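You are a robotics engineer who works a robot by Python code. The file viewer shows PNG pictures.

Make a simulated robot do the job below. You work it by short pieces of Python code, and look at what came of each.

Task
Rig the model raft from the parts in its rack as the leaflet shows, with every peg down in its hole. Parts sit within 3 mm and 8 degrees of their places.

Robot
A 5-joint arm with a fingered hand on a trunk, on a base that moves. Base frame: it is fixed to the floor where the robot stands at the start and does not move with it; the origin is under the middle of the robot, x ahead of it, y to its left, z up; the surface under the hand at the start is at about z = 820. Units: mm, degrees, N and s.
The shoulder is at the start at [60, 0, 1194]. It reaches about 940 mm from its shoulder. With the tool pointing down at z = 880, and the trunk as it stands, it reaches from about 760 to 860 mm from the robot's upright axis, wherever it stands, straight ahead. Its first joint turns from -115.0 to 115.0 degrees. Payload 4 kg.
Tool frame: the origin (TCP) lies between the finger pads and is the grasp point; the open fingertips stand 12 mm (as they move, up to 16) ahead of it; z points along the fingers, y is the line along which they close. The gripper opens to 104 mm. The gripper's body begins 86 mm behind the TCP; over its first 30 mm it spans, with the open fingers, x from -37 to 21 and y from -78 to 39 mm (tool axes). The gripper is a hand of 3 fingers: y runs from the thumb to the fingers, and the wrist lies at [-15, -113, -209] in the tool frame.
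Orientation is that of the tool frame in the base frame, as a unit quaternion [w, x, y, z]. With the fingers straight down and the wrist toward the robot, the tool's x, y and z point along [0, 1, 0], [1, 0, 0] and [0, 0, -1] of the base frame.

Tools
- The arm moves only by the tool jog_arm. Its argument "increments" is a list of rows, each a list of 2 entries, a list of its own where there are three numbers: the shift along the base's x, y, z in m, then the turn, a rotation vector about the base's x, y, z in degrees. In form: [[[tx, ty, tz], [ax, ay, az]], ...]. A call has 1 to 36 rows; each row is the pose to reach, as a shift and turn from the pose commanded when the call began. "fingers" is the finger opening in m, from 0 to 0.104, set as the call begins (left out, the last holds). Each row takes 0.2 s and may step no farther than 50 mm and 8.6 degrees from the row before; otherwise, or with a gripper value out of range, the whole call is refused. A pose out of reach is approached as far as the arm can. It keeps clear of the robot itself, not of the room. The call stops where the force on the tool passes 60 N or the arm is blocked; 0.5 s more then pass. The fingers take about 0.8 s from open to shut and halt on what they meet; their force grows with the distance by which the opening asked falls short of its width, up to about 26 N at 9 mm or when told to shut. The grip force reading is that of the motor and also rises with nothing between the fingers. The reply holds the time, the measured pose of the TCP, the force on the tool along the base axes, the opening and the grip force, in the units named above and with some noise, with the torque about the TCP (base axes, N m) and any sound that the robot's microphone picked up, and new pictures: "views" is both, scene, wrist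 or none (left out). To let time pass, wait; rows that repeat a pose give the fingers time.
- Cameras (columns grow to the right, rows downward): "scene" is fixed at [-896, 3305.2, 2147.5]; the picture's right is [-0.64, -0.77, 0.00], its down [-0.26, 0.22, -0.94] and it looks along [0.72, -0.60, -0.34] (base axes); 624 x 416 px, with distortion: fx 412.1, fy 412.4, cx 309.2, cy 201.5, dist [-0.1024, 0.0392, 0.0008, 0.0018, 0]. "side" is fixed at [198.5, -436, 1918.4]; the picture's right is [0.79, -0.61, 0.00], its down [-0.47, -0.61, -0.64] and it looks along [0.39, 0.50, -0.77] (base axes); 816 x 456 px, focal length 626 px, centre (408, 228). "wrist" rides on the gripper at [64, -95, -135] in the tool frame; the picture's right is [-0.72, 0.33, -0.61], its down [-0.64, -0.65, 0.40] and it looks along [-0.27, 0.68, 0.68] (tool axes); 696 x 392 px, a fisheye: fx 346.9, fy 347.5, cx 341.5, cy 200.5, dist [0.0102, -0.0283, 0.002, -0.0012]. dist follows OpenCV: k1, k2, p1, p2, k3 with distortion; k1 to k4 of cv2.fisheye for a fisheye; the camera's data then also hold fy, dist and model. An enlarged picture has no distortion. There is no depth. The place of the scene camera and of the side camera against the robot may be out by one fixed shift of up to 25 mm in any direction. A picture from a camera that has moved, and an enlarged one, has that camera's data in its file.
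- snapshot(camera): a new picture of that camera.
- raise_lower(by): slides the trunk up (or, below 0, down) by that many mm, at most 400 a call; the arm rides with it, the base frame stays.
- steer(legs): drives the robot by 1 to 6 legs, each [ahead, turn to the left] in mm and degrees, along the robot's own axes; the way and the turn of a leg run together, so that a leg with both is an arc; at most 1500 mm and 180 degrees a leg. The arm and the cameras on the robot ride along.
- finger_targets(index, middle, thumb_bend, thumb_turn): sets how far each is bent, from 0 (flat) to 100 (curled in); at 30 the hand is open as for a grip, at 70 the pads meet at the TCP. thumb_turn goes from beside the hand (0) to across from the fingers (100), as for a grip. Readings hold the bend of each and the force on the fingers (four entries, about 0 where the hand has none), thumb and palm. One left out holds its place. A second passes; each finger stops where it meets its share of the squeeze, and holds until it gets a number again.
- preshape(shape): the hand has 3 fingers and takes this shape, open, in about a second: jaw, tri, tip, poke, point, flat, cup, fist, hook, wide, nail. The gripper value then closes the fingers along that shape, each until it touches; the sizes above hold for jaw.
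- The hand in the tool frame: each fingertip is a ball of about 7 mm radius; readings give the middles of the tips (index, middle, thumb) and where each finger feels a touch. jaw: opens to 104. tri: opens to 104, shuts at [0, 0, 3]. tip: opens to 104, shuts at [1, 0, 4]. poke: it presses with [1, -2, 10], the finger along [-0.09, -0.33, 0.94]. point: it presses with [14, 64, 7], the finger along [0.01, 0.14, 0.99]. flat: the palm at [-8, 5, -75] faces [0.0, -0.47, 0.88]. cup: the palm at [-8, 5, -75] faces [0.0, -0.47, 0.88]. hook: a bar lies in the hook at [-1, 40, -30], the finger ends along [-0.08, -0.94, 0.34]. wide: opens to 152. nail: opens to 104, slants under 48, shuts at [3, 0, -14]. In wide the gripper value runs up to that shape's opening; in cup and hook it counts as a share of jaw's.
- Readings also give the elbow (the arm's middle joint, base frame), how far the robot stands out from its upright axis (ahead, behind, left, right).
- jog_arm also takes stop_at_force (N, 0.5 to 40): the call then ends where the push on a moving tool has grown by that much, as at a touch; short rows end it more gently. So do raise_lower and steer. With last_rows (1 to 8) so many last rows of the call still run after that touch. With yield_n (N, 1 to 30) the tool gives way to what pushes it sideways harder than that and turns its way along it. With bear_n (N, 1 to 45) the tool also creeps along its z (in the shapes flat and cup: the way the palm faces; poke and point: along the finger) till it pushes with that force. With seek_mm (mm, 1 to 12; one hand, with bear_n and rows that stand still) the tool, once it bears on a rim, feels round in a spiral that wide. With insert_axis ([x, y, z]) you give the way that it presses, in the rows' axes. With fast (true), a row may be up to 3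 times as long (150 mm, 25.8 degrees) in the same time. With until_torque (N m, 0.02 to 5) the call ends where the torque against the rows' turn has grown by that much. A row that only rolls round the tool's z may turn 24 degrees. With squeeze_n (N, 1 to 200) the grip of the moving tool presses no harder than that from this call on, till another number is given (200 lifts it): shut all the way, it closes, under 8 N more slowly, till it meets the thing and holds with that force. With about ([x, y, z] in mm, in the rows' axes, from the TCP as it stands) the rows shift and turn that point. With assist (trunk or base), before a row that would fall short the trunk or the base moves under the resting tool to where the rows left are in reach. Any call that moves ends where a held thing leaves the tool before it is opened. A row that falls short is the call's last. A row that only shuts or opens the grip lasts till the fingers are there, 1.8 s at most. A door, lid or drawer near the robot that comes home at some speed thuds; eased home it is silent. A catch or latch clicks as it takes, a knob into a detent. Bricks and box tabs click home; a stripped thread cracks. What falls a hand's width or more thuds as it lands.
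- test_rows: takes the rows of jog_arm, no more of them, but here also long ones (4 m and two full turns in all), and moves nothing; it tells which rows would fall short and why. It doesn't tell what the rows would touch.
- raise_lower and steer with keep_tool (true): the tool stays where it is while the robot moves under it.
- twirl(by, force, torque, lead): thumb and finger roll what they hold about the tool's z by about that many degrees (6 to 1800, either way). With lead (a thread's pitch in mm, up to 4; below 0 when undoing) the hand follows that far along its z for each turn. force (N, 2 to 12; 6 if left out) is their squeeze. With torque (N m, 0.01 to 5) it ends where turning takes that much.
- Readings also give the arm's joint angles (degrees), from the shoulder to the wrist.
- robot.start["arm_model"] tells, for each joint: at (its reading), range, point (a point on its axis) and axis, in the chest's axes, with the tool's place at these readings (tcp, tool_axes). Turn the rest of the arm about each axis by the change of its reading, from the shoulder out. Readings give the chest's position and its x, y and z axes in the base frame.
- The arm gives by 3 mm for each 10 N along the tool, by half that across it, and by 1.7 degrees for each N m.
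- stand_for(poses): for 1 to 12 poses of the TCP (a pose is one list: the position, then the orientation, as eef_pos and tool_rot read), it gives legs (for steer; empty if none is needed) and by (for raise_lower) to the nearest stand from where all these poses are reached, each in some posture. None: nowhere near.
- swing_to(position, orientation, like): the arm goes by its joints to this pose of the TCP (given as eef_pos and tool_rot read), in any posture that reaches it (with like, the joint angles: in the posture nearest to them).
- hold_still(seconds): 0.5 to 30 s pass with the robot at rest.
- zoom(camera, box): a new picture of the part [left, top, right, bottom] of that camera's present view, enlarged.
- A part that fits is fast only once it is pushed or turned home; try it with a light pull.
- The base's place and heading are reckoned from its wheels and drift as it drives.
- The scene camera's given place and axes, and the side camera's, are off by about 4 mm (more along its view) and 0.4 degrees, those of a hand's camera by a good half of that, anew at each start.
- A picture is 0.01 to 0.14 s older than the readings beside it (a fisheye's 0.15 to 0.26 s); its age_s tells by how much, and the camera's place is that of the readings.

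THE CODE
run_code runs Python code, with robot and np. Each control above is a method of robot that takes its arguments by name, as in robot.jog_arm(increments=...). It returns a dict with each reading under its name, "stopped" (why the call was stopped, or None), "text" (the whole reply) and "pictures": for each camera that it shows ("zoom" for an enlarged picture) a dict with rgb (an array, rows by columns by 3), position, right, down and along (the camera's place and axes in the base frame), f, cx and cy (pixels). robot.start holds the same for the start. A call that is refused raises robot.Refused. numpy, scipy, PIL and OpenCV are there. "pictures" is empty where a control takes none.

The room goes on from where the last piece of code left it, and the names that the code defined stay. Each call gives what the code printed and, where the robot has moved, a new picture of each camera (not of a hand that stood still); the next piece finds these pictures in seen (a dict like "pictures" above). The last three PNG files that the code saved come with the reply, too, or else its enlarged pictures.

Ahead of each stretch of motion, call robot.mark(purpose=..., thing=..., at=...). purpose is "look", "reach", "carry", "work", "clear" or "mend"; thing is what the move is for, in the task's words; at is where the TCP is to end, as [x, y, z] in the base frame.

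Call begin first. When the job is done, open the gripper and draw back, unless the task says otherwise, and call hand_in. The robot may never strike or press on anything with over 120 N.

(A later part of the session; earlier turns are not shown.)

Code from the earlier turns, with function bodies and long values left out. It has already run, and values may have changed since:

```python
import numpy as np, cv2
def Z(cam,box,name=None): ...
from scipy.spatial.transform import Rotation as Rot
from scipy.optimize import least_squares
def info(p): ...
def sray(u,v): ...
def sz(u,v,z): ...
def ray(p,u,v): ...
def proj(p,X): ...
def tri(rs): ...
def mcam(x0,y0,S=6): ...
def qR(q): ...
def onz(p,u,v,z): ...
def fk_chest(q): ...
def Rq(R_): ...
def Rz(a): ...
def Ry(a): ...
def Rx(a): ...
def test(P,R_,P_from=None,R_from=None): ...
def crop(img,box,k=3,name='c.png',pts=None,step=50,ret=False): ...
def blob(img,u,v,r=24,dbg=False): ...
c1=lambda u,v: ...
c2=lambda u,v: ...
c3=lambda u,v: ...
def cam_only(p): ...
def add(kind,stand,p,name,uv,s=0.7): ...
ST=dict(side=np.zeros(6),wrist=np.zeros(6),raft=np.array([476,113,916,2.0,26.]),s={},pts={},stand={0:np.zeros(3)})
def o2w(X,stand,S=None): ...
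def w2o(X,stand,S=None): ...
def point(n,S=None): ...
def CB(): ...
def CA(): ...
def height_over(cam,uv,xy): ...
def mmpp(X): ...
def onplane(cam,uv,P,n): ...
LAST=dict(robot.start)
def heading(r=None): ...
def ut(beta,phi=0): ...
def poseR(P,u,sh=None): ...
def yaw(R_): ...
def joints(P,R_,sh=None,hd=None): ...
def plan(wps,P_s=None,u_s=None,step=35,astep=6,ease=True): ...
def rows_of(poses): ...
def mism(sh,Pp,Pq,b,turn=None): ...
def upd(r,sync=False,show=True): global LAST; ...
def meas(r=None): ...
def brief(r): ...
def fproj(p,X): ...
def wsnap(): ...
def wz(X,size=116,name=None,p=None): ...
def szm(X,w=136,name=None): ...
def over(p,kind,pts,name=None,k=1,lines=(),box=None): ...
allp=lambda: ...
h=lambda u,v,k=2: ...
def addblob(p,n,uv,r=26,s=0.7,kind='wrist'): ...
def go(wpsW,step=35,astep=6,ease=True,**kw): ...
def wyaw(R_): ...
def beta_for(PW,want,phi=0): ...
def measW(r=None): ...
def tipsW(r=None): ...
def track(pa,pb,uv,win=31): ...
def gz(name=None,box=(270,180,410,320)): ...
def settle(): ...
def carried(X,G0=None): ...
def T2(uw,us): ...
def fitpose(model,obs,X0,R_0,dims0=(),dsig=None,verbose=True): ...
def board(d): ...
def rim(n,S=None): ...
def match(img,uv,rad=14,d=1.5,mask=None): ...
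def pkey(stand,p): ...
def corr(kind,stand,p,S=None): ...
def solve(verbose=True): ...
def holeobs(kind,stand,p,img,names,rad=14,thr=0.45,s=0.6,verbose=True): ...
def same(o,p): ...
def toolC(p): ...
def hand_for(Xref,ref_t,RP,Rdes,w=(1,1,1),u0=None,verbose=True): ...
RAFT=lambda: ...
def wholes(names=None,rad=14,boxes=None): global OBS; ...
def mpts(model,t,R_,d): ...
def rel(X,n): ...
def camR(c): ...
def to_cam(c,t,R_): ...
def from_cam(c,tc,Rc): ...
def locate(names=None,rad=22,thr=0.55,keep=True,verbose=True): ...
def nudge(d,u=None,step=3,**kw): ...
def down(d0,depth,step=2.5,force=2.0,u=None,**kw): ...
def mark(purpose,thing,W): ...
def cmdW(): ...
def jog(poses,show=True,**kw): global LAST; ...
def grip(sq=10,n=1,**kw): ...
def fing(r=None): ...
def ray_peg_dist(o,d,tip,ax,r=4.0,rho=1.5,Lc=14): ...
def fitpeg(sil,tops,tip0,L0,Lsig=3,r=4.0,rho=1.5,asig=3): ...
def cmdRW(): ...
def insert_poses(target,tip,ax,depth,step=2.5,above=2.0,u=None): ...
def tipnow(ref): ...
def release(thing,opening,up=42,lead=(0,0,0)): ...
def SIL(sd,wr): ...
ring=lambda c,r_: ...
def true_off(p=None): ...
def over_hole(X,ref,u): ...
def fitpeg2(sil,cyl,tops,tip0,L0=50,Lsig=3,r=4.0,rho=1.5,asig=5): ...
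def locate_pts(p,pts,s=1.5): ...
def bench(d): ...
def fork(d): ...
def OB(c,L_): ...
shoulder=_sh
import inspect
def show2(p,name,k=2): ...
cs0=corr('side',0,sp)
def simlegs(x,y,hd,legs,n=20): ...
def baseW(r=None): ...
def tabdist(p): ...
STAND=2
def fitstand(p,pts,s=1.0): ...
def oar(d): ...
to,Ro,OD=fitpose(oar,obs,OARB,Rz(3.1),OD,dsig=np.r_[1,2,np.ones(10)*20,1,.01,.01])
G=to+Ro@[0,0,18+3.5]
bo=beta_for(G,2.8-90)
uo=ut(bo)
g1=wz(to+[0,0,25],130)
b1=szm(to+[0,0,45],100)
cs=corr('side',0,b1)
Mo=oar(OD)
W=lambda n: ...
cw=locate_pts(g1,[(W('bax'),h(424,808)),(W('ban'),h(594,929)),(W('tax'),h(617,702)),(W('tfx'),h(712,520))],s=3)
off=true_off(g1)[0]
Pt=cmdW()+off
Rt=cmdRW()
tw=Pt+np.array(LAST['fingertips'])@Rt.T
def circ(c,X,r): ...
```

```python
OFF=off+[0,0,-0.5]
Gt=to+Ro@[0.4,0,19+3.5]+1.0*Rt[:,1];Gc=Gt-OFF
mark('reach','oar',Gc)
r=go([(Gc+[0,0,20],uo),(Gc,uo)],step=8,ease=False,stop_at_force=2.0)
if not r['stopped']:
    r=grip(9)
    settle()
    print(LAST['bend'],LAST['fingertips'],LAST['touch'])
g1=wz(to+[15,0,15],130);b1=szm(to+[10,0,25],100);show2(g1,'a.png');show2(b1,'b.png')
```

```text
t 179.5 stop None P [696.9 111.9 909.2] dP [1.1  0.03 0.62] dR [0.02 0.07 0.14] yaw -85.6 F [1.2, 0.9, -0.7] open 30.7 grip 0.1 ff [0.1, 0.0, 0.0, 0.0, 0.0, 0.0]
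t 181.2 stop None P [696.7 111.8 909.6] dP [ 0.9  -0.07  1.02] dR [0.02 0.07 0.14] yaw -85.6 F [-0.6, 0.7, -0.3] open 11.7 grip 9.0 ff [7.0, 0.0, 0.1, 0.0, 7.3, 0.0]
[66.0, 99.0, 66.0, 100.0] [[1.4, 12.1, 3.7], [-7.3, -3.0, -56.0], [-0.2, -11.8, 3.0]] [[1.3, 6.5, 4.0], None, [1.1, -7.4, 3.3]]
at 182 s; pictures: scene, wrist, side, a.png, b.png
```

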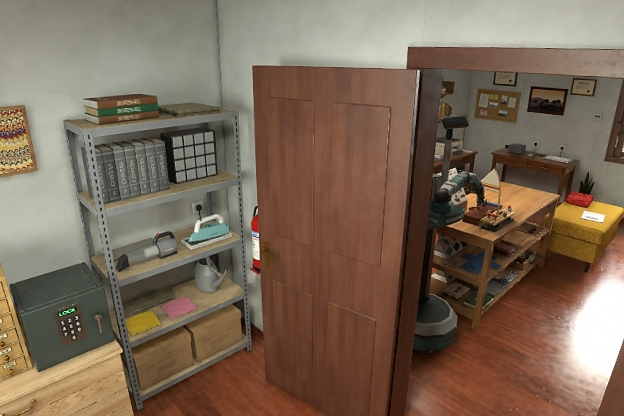

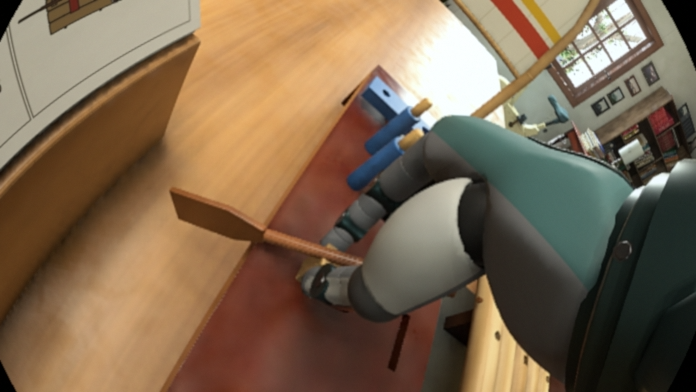

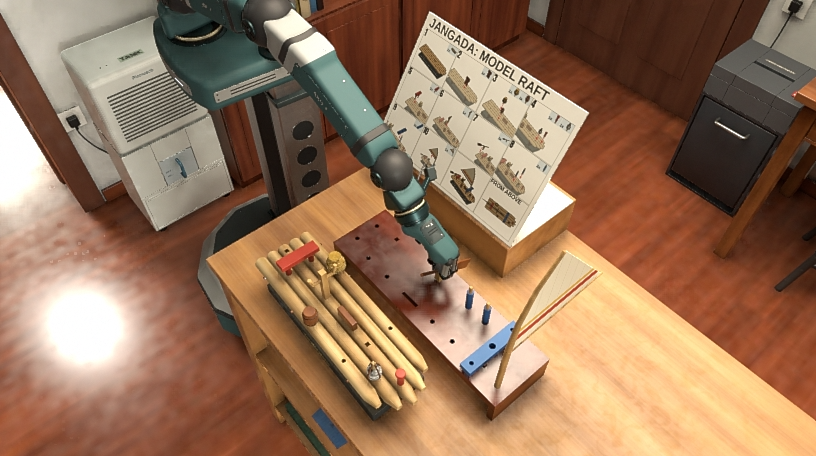

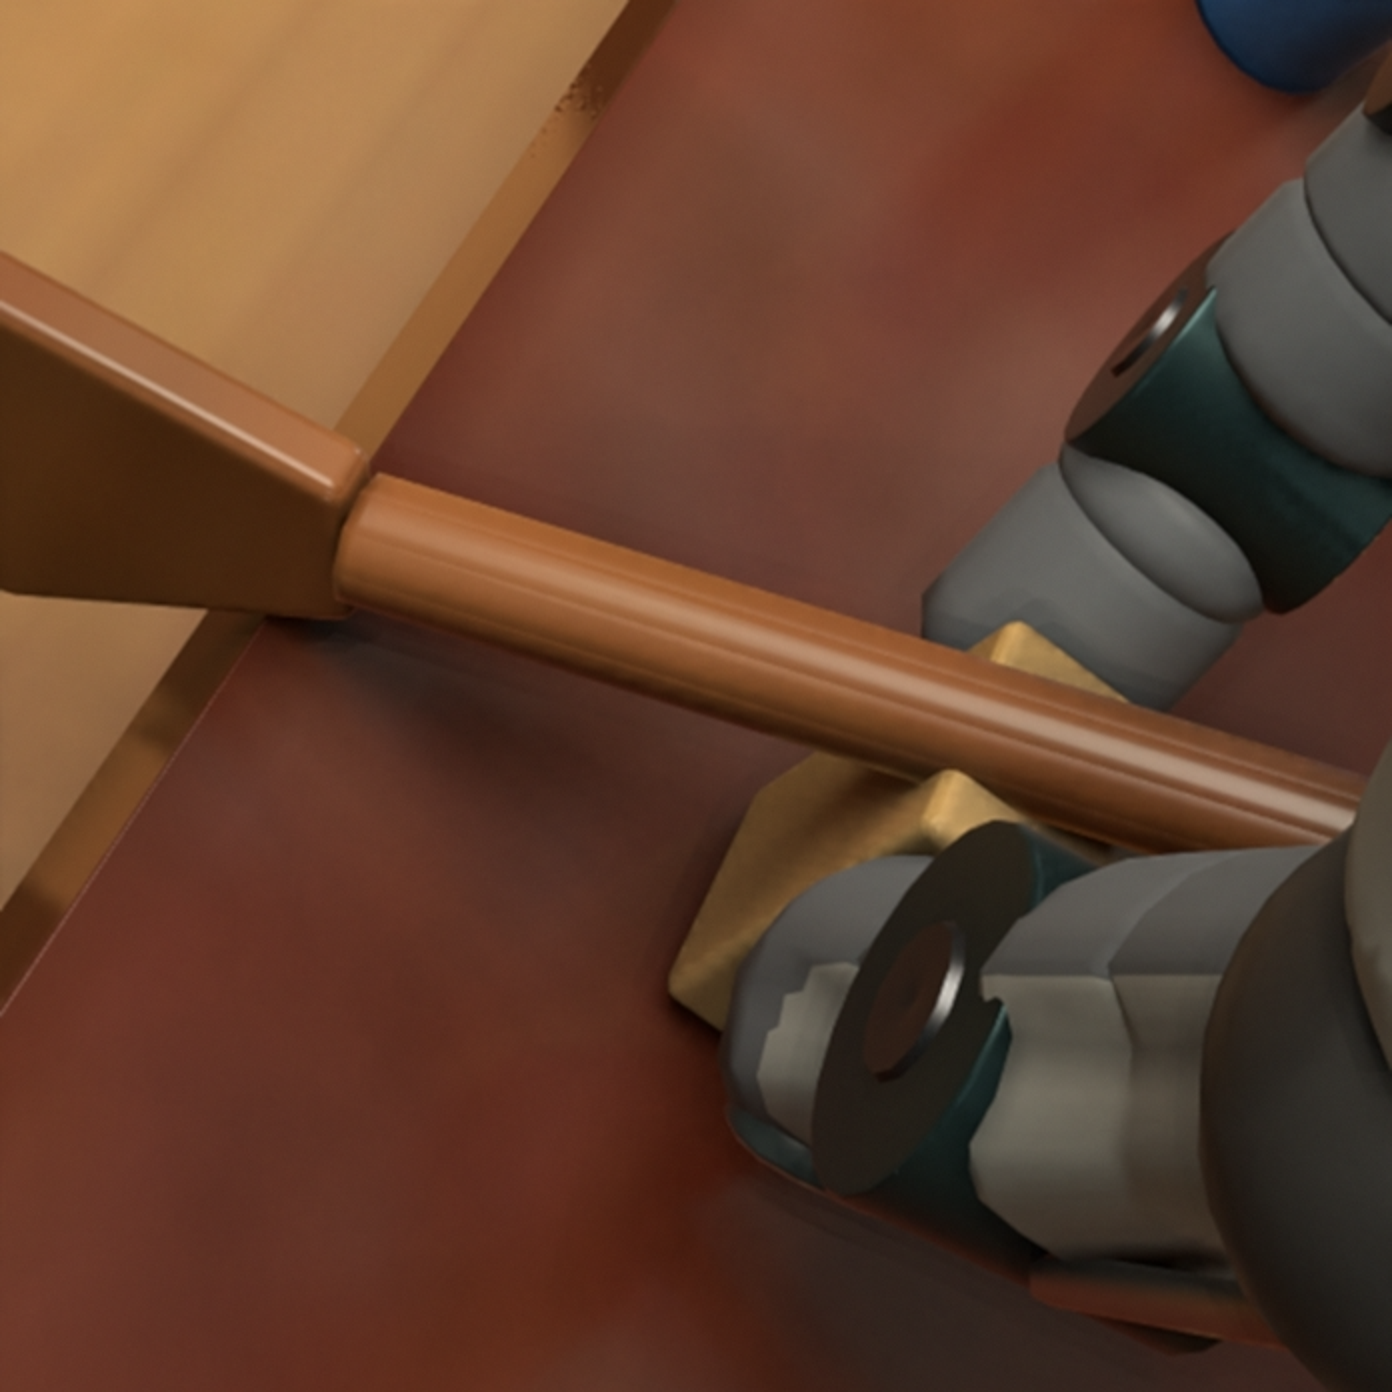

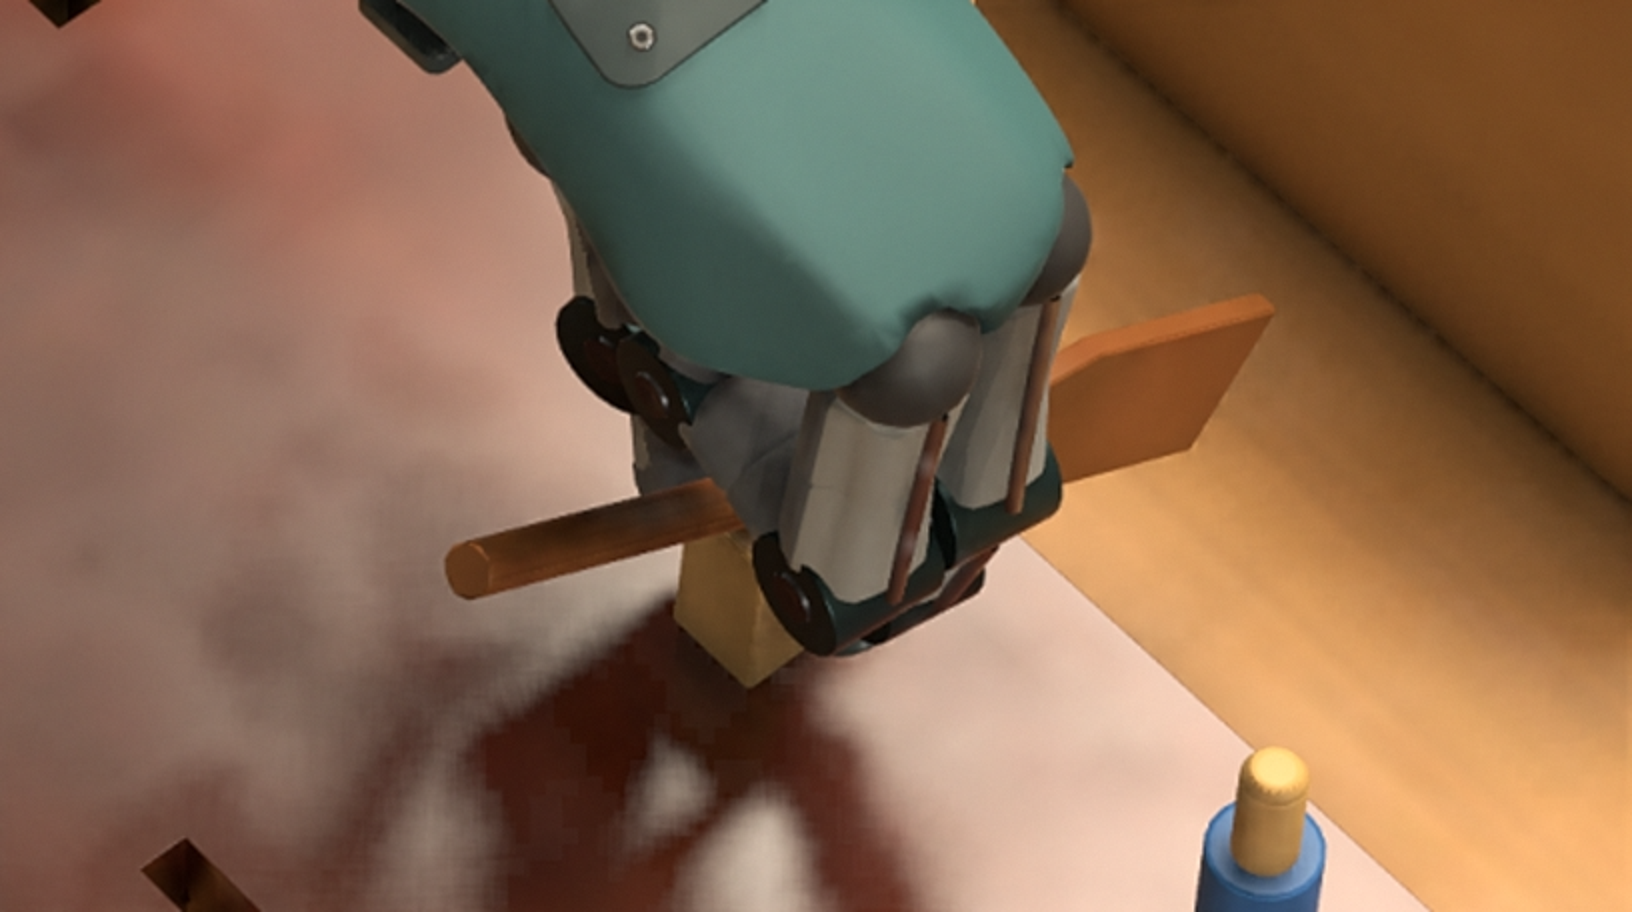

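```python
Ho=point('oar')
mark('carry','oar',Ho+[0,0,22])
Pc=cmdW()
r=go([(Pc+[0,0,24],uo)],step=6,ease=False,stop_at_force=4)
if not r['stopped']:
    sh=o2w(shoulder(),STAND);hd=baseW()[2];az=np.radians(hd+91)
    Pcar=np.array([sh[0]+530*np.cos(az),sh[1]+530*np.sin(az),1040]);print(Pcar)
    r=go([(Pc+[0,0,70],uo),(Pc+[-30,90,125],uo),(Pcar,uo)],step=32)
    settle()
print(LAST['touch'],LAST['joint angles'])
Pt=cmdW();Rt=cmdRW()
g1=wz(Pt+Rt@[35,0,30],200);b1=szm(Pt+Rt@[15,0,25],120);show2(g1,'a.png');show2(b1,'b.png')
```

```text
t 183.1 stop None P [695.  113.8 931.6] dP [-0.8   1.93 -0.98] dR [0.01 0.19 0.14] yaw -85.6 F [0.5, 0.1, -0.1] open 11.5 grip 8.7 ff [7.0, 0.0, 0.0, 0.0, 7.2, 0.0]
[ 562.82  330.47 1040.  ]
t 186.0 stop None P [ 571.4  348.9 1039.3] dP [-1.3   1.26 -0.7 ] dR [-0.21  0.31  0.29] yaw -95.4 F [0.4, 0.4, 0.5] open 10.5 grip 8.7 ff [7.4, 0.0, 0.0, 0.0, 7.4, 0.0]
[[1.1, 8.2, 3.9], None, [0.7, -6.2, 3.5]] [-89.1, 21.0, 0.0, 119.2, 0.0, 2.6, 3.5]
at 187 s; pictures: scene, wrist, side, a.png, b.png
```

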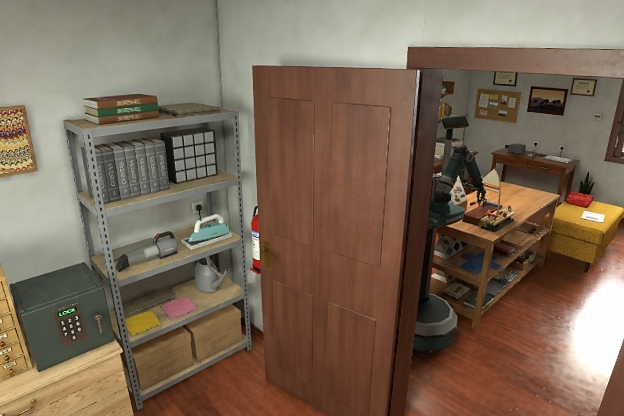

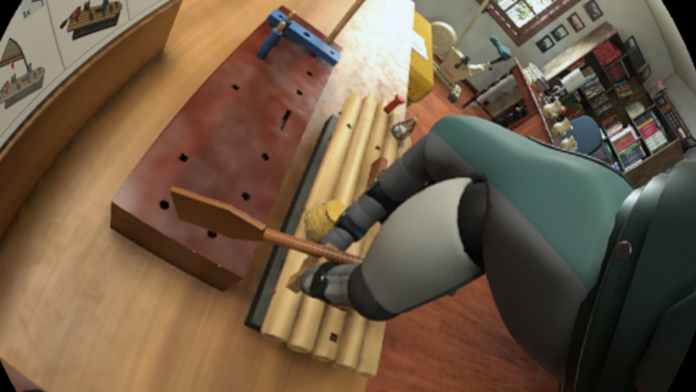

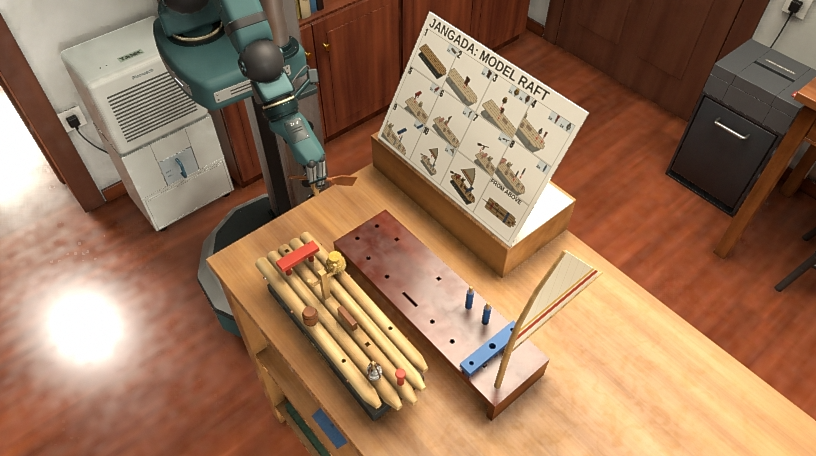

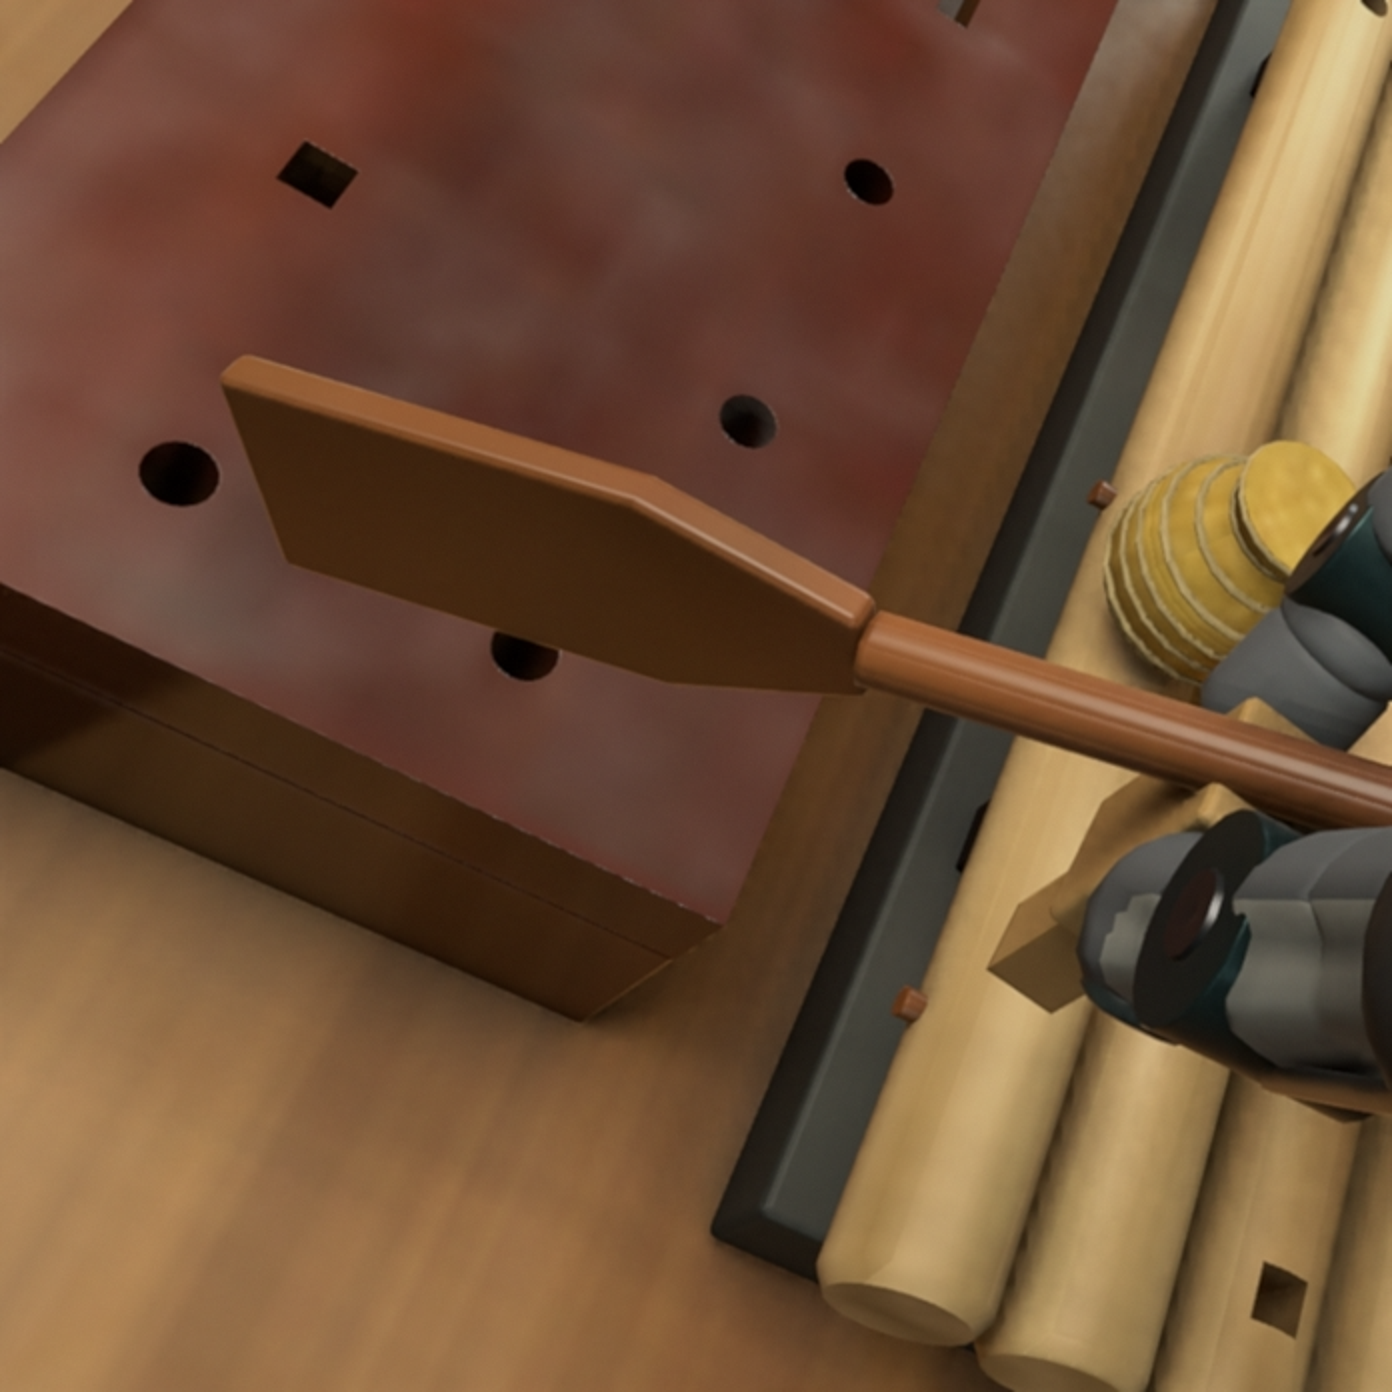

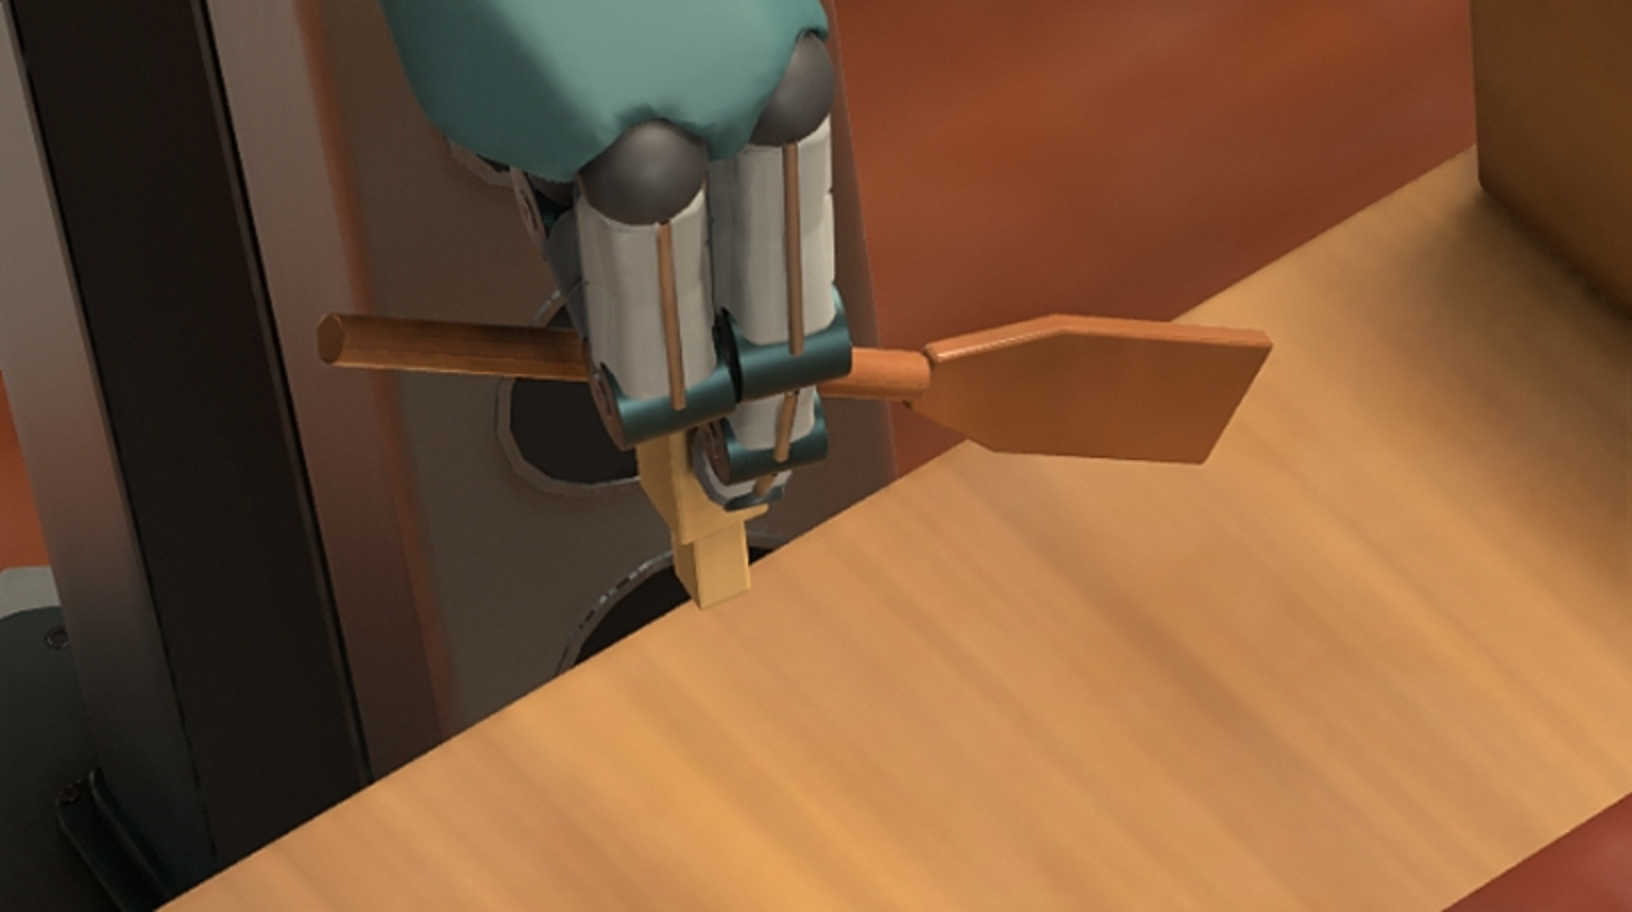

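```python
cs=corr('side',0,b1)
fkh=(point('fkA')+point('fkB')+point('fkC')+point('fkD'))/4;fkh[2]=884.3
cw=locate_pts(g1,[('oar',h(1280,1299)),('rNL',h(722,924))],s=1.5)
obs=OB(cw,[('TTa',(220,379),1),('TBa',(287,561),1),('SBa',(668,682),2),('STa',(632,500),2),('TTf',(246,354),1.5),('tfx',(1252,698),1.5),('pax',(988,967),.7),('pan',(1051,1013),.7),('pfx',(1019,905),.7)])+OB(cs,[('H',(331,339),1),('TTf',(1272,346),1),('TBf',(1203,464),1),('SBf',(997,451),1.5),('pfn',(701,609),.7),('pfx',(750,589),.7),('pan',(675,572),.7),('bfn',(683,543),1),('ban',(637,477),1.5),('bfx',(767,510),1.5)])
Pt=cmdW();Rt=cmdRW()
t1,R1,OD1=fitpose(oar,obs,Pt-[0,0,22],Rz(-7),OD,dsig=np.r_[.3,.5,np.ones(10)*.7,.3,.05,1])
off=true_off(g1)[0];print(off)
RP=Rt.T@R1;ref=Rt.T@(t1+R1@[0,0,-OD1[-1]]-(Pt+off));print(RP,ref)
for ys in(250,270,290,310):
    sh=np.array([-30,ys,1194.]);u_=RP@[0,0,1];R_=poseR(Ho+[0,0,45],u_,sh);print(ys,Rot.from_matrix(R_@RP).as_euler('xyz',degrees=True))
```

```text
corr [ 0.02 -0.84  0.07 -0.15 -0.    0.06] rms 0.54
t [ 561.26  330.79 1017.05] rot [ 2.89  1.11 -6.33] dims [  6.56  25.48 -50.54  60.73  90.52 -14.38  78.31 -33.82  44.86 -12.65  57.21   6.71   1.75   3.93  18.23] rms 0.86 sd [0.08 0.12 0.24 0.34 0.22 0.11]
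[-0.65  0.76 -0.67]
[[ 1.   -0.01  0.06]
 [-0.01 -1.    0.05]
 [ 0.06 -0.05 -1.  ]] [-2.97 -0.37 40.38]
250 [ 0.    0.   91.53]
270 [ 0.    0.   89.25]
290 [ 0.    0.   86.96]
310 [ 0.    0.   84.67]
at 187 s; pictures: none, as the robot has not moved
```

```python
x,y,hd=baseW()
best=[]
for a in range(220,360,10):
  for t0 in(0,2,4):
    for L in range(560,700,10):
        tt=(-86.9-(hd-360))-t0
        pa=simlegs(x,y,hd,[[a,t0],[L,tt]],n=12);e=pa[-1];dm=tabdist(pa).min()
        if dm>368: best.append((abs(tabdist(e)-382)+abs(e[1]-420)*0.3+t0,a,t0,L,tt,dm,e))
best.sort(key=lambda b:b[0]);print(best[:3])
_,a,t0,L,tt,dm,e=best[0]
print(tabdist(simlegs(x,y,hd,[[a,t0],[L,tt+1.5]])).min())
r=robot.steer(legs=[[float(a),float(t0)],[float(L),float(tt+1.5)]]);upd(r,True)
print(r['robot x, y, heading'],baseW(),r['stopped'])
settle();print(LAST['touch'])
ST['stand'][3]=ST['stand'][2].copy();STAND=3
za=Z('wrist',[150,60,482,392])
names=['oar','mast','postN','postF','rFL','rNL','rsAX','rsAN','rsFN','rsFX','thM','thN']
over(za,'wrist',[point(n) for n in names],'a.png',2,lines=[rim(n) for n in('oar','mast','postN','postF')])
print({n:np.round(proj(corr('wrist',STAND,za),point(n))*2) for n in names})
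```

```text
[(np.float64(5.125547301331989), 250, 2, 690, np.float64(94.00910352792133), np.float64(370.02093355346045), array([-37.37, 422.27, 273.1 ])), (np.float64(6.550513339477925), 260, 4, 680, np.float64(92.00910352792133), np.float64(369.9422293058466), array([-35.59, 415.03, 273.1 ])), (np.float64(7.191462084453951), 250, 0, 680, np.float64(96.00910352792133), np.float64(370.02093355346045), array([-36.43, 442.62, 273.1 ]))]
370.02093355346045
t 192.4 stop None P [ 489.9  400.4 1040.2] dP [0. 0. 0.] dR [0. 0. 0.] yaw -0.8 F [1.2, 0.5, -0.8] open 10.2 grip 8.7 ff [7.1, 0.1, 0.0, 0.0, 7.0, 0.0]
[-37.7, 418.8, -86.5] (np.float64(-45.646048688324086), np.float64(416.6202109672358), np.float64(-87.90910352792132)) None
[[1.0, 8.5, 4.4], None, [1.5, -6.3, 3.4]]
{'oar': array([ 687., 1155.]), 'mast': array([1401., 1544.]), 'postN': array([1411., 1783.]), 'postF': array([1394., 1348.]), 'rFL': array([910., 561.]), 'rNL': array([815., 882.]), 'rsAX': array([1226., 1043.]), 'rsAN': array([1226., 1062.]), 'rsFN': array([1299., 1110.]), 'rsFX': array([1299., 1091.]), 'thM': array([1574., 1157.]), 'thN': array([1595., 1290.])}
at 193 s; pictures: scene, wrist, side, a.png
```

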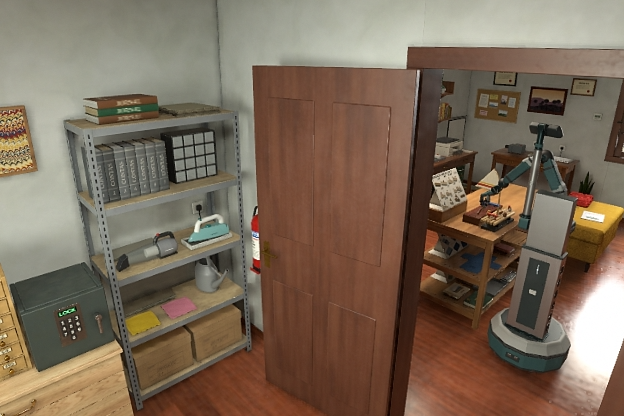

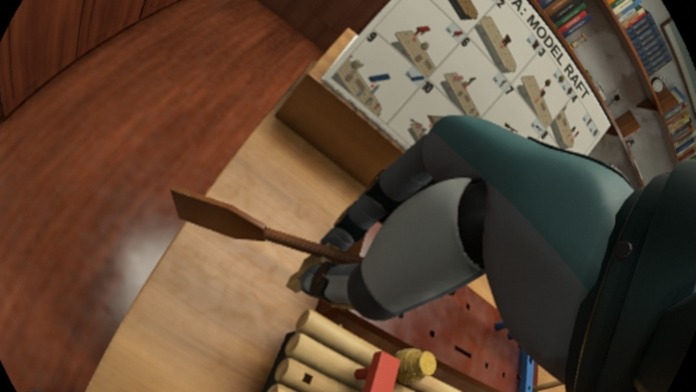

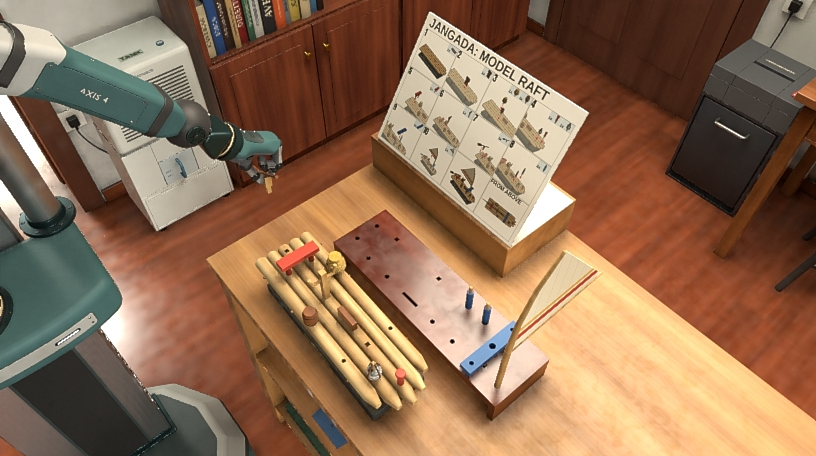

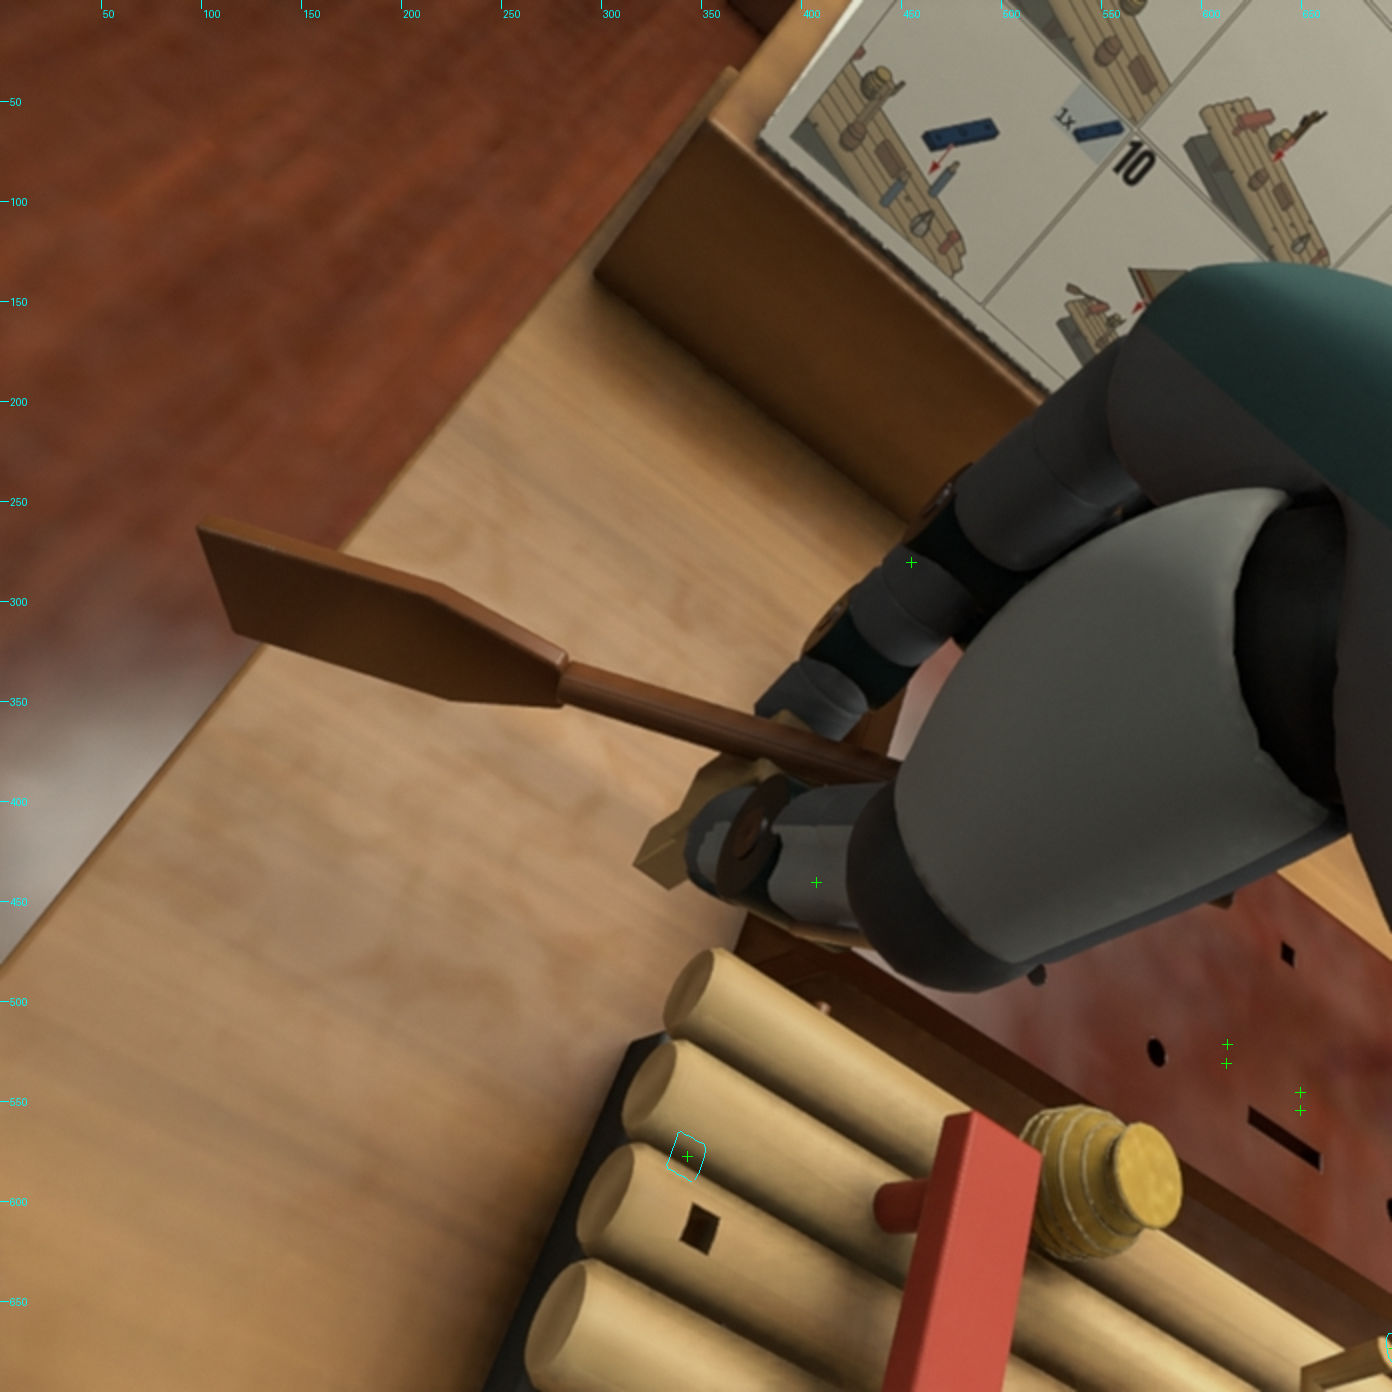

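```python
fitstand(za,[('oar',(700,1229)),('rsAX',(1249,1105)),('rsAN',(1248,1124)),('rsFN',(1321,1171)),('rsFX',(1321,1153)),(np.array([796.9,482.6,817.]),(594,272))])
print(baseW(),o2w(shoulder(),STAND))
Pt=cmdW();Rt=cmdRW()
g1=wz(Pt+Rt@[35,0,30],200);b1=szm(Pt+Rt@[15,0,15],100);show2(g1,'a.png');show2(b1,'b.png')
```

```text
stand [ 0.95 -4.57 -0.06] rms 0.96 [ 1.2 -0.7 -0.7 -0.4 -0.5 -0.1  0.1  1.3  0.   0.4 -2.3  0.9]
(np.float64(-36.4035880877794), np.float64(414.86262319727706), np.float64(-86.56171049135014)) [ -34.53  357.26 1192.9 ]
at 193 s; pictures: a.png, b.png
```

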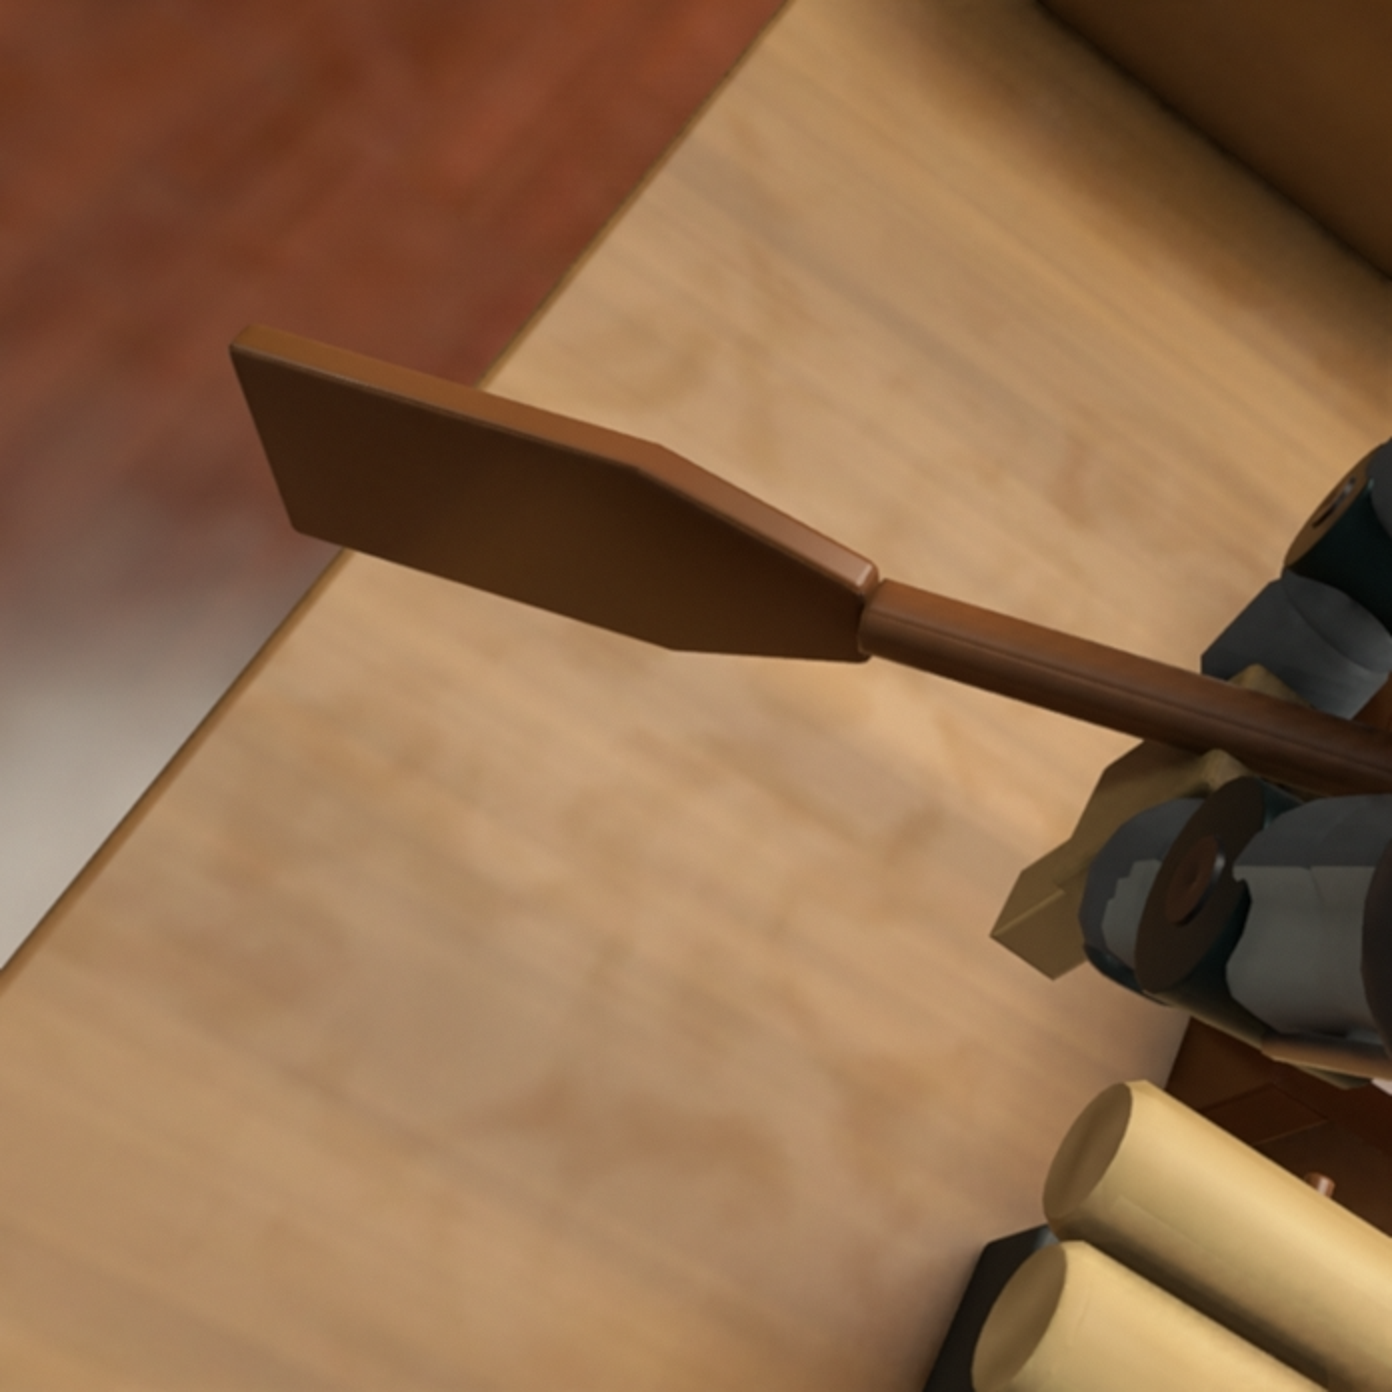

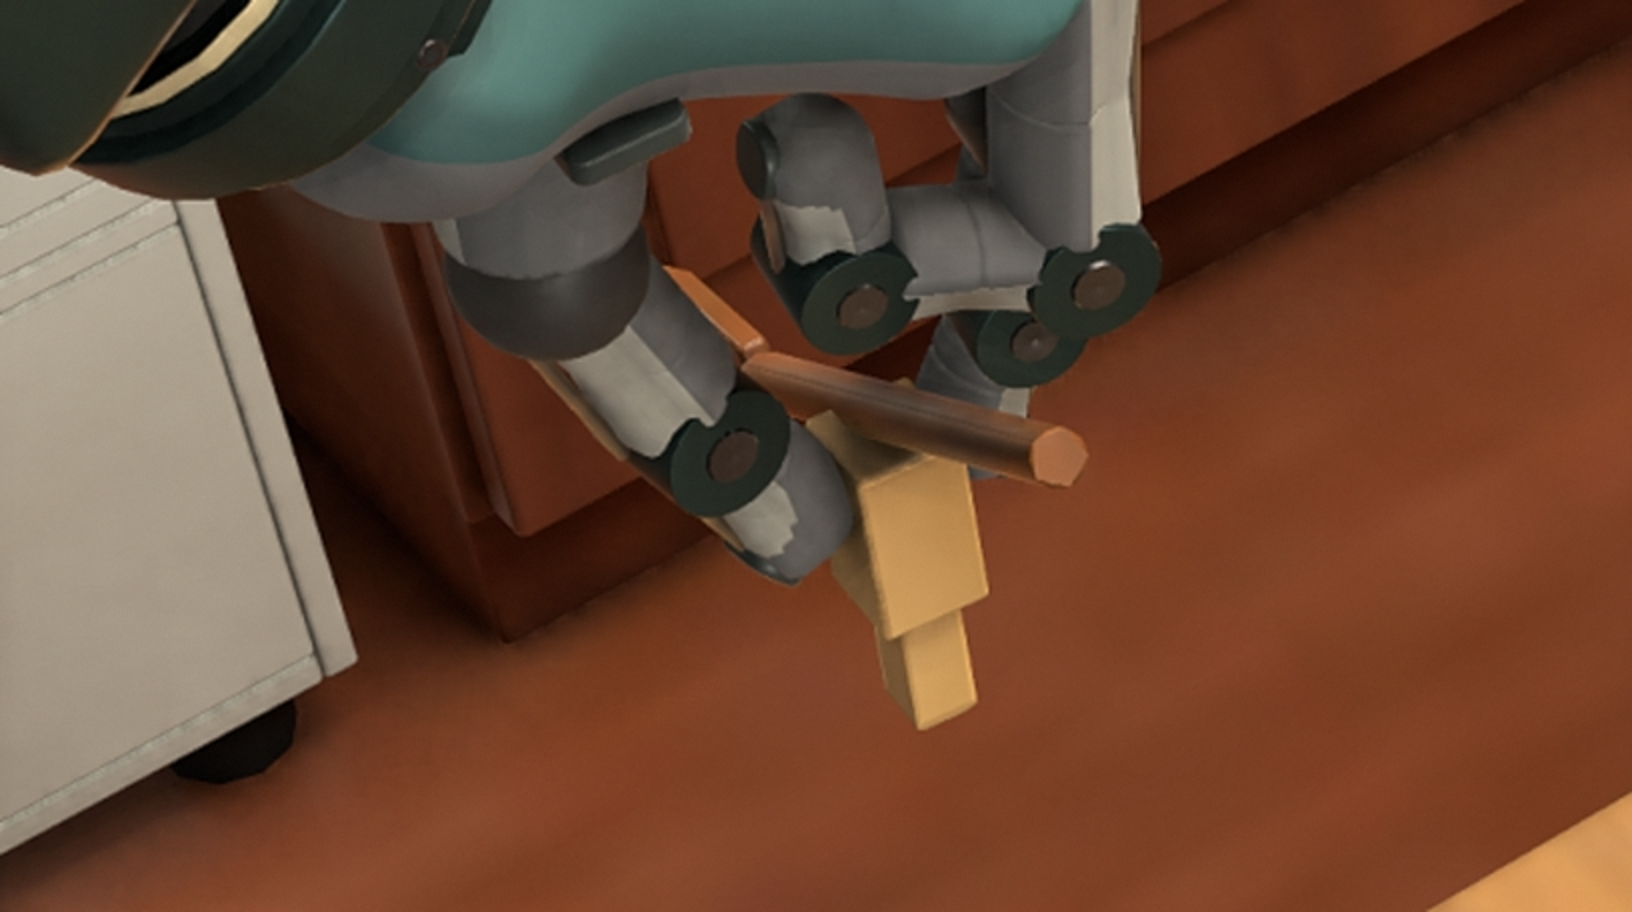

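```python
OD=OD1.copy()
def jointfit(model,dims,wobs,sobs,fixed,X0,R_0,fit='stand',sig=(.8,.8,.8,.15,.15,.15)):
    """wobs: [(pic,name,uv,s)], sobs the same for side pictures, fixed: [(pic,point,uv,s)] wrist sightings of known points"""
    M=model(dims);keys=list({pkey(STAND,o[0]) for o in wobs+fixed});s0=ST['stand'][STAND].copy()
    def res(x):
        t=x[:3];R_=Rot.from_rotvec(np.radians(x[3:6])).as_matrix()@R_0
        for k in keys: ST['pose'][k]=x[6:12]
        r=list(x[6:12]/np.array(sig))
        if fit=='stand': ST['stand'][STAND]=x[12:15];r+=list((x[12:15]-s0)/[20,20,2])
        for p,n,uv,s in wobs: r+=list((proj(corr('wrist',STAND,p),t+R_@np.array(M[n]))-h(*uv))/s)
        for p,n,uv,s in sobs: r+=list((proj(corr('side',0,p),t+R_@np.array(M[n]))-h(*uv))/s)
        for p,n,uv,s in fixed: r+=list((proj(corr('wrist',STAND,p),point(n) if isinstance(n,str) else n)-h(*uv))/s)
        return np.array(r)
    sol=least_squares(res,np.r_[X0,np.zeros(9),s0 if fit=='stand' else []]);r=res(sol.x);x=sol.x
    R_=Rot.from_rotvec(np.radians(x[3:6])).as_matrix()@R_0
    print('t',x[:3],'rot',Rot.from_matrix(R_).as_euler('xyz',degrees=True),'cam',x[6:12],'stand',ST['stand'][STAND],'rms %.2f'%np.sqrt(np.mean(r**2)),'max %.1f'%np.abs(r).max())
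    return x[:3],R_
PL=lambda p,L_:[(p,)+tuple(o) for o in L_]
t1,R1=jointfit(oar,OD,PL(g1,[('TTa',(229,347),1),('TBa',(293,528),1),('SBa',(671,650),2),('STa',(636,468),2),('TTf',(253,323),1.5),('pax',(989,935),.7),('pan',(1053,980),.7),('pfx',(1023,873),.7)]),
 PL(b1,[('ban',(887,640),1),('bfn',(989,592),1),('bax',(833,570),1.5),('pan',(921,731),.7),('pfn',(977,703),.7),('pax',(886,680),1),('tan',(862,489),1.5),('H',(1059,455),1)]),
 PL(za,[('oar',(700,1229),.7),('rsAX',(1249,1105),.7),('rsAN',(1248,1124),.7),('rsFN',(1321,1171),.7),('rsFX',(1321,1153),.7)]),Pt-[0,0,22],Rz(90))
Rt=cmdRW();off=true_off(g1)[0];print(off)
RP=Rt.T@R1;ref=Rt.T@(t1+R1@[0,0,-OD[-1]]-(cmdW()+off));print(RP,ref)
sh0=o2w(shoulder(),STAND);hd=np.radians(baseW()[2]);print(sh0,baseW())
for L in(90,100,110,120,130):
    sh=sh0+L*np.array([np.cos(hd),np.sin(hd),0]);u_=RP@[0,0,1];R_=poseR(Ho+[0,0,45],u_,sh);R_=poseR(Ho-R_@ref,u_,sh);print(L,Rot.from_matrix(R_@RP).as_euler('xyz',degrees=True))
```

```text
t [ 492.1   394.43 1017.67] rot [ 3.12  0.98 89.25] cam [ 0.   -0.   -0.28  0.06  0.05 -0.  ] stand [ 1.48 -5.66 -0.15] rms 1.08 max 4.4
[0.92 0.03 0.05]
[[ 1.   -0.    0.06]
 [-0.   -1.    0.06]
 [ 0.06 -0.06 -1.  ]] [-2.62 -2.03 40.7 ]
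[ -33.58  357.1  1192.9 ] (np.float64(-35.36184556606222), np.float64(414.7087623928625), np.float64(-86.65302099385792))
90 [ 0.    0.   89.24]
100 [ 0.    0.   90.39]
110 [ 0.    0.   91.53]
120 [ 0.    0.   92.68]
130 [ 0.    0.   93.81]
at 193 s; pictures: none, as the robot has not moved
```

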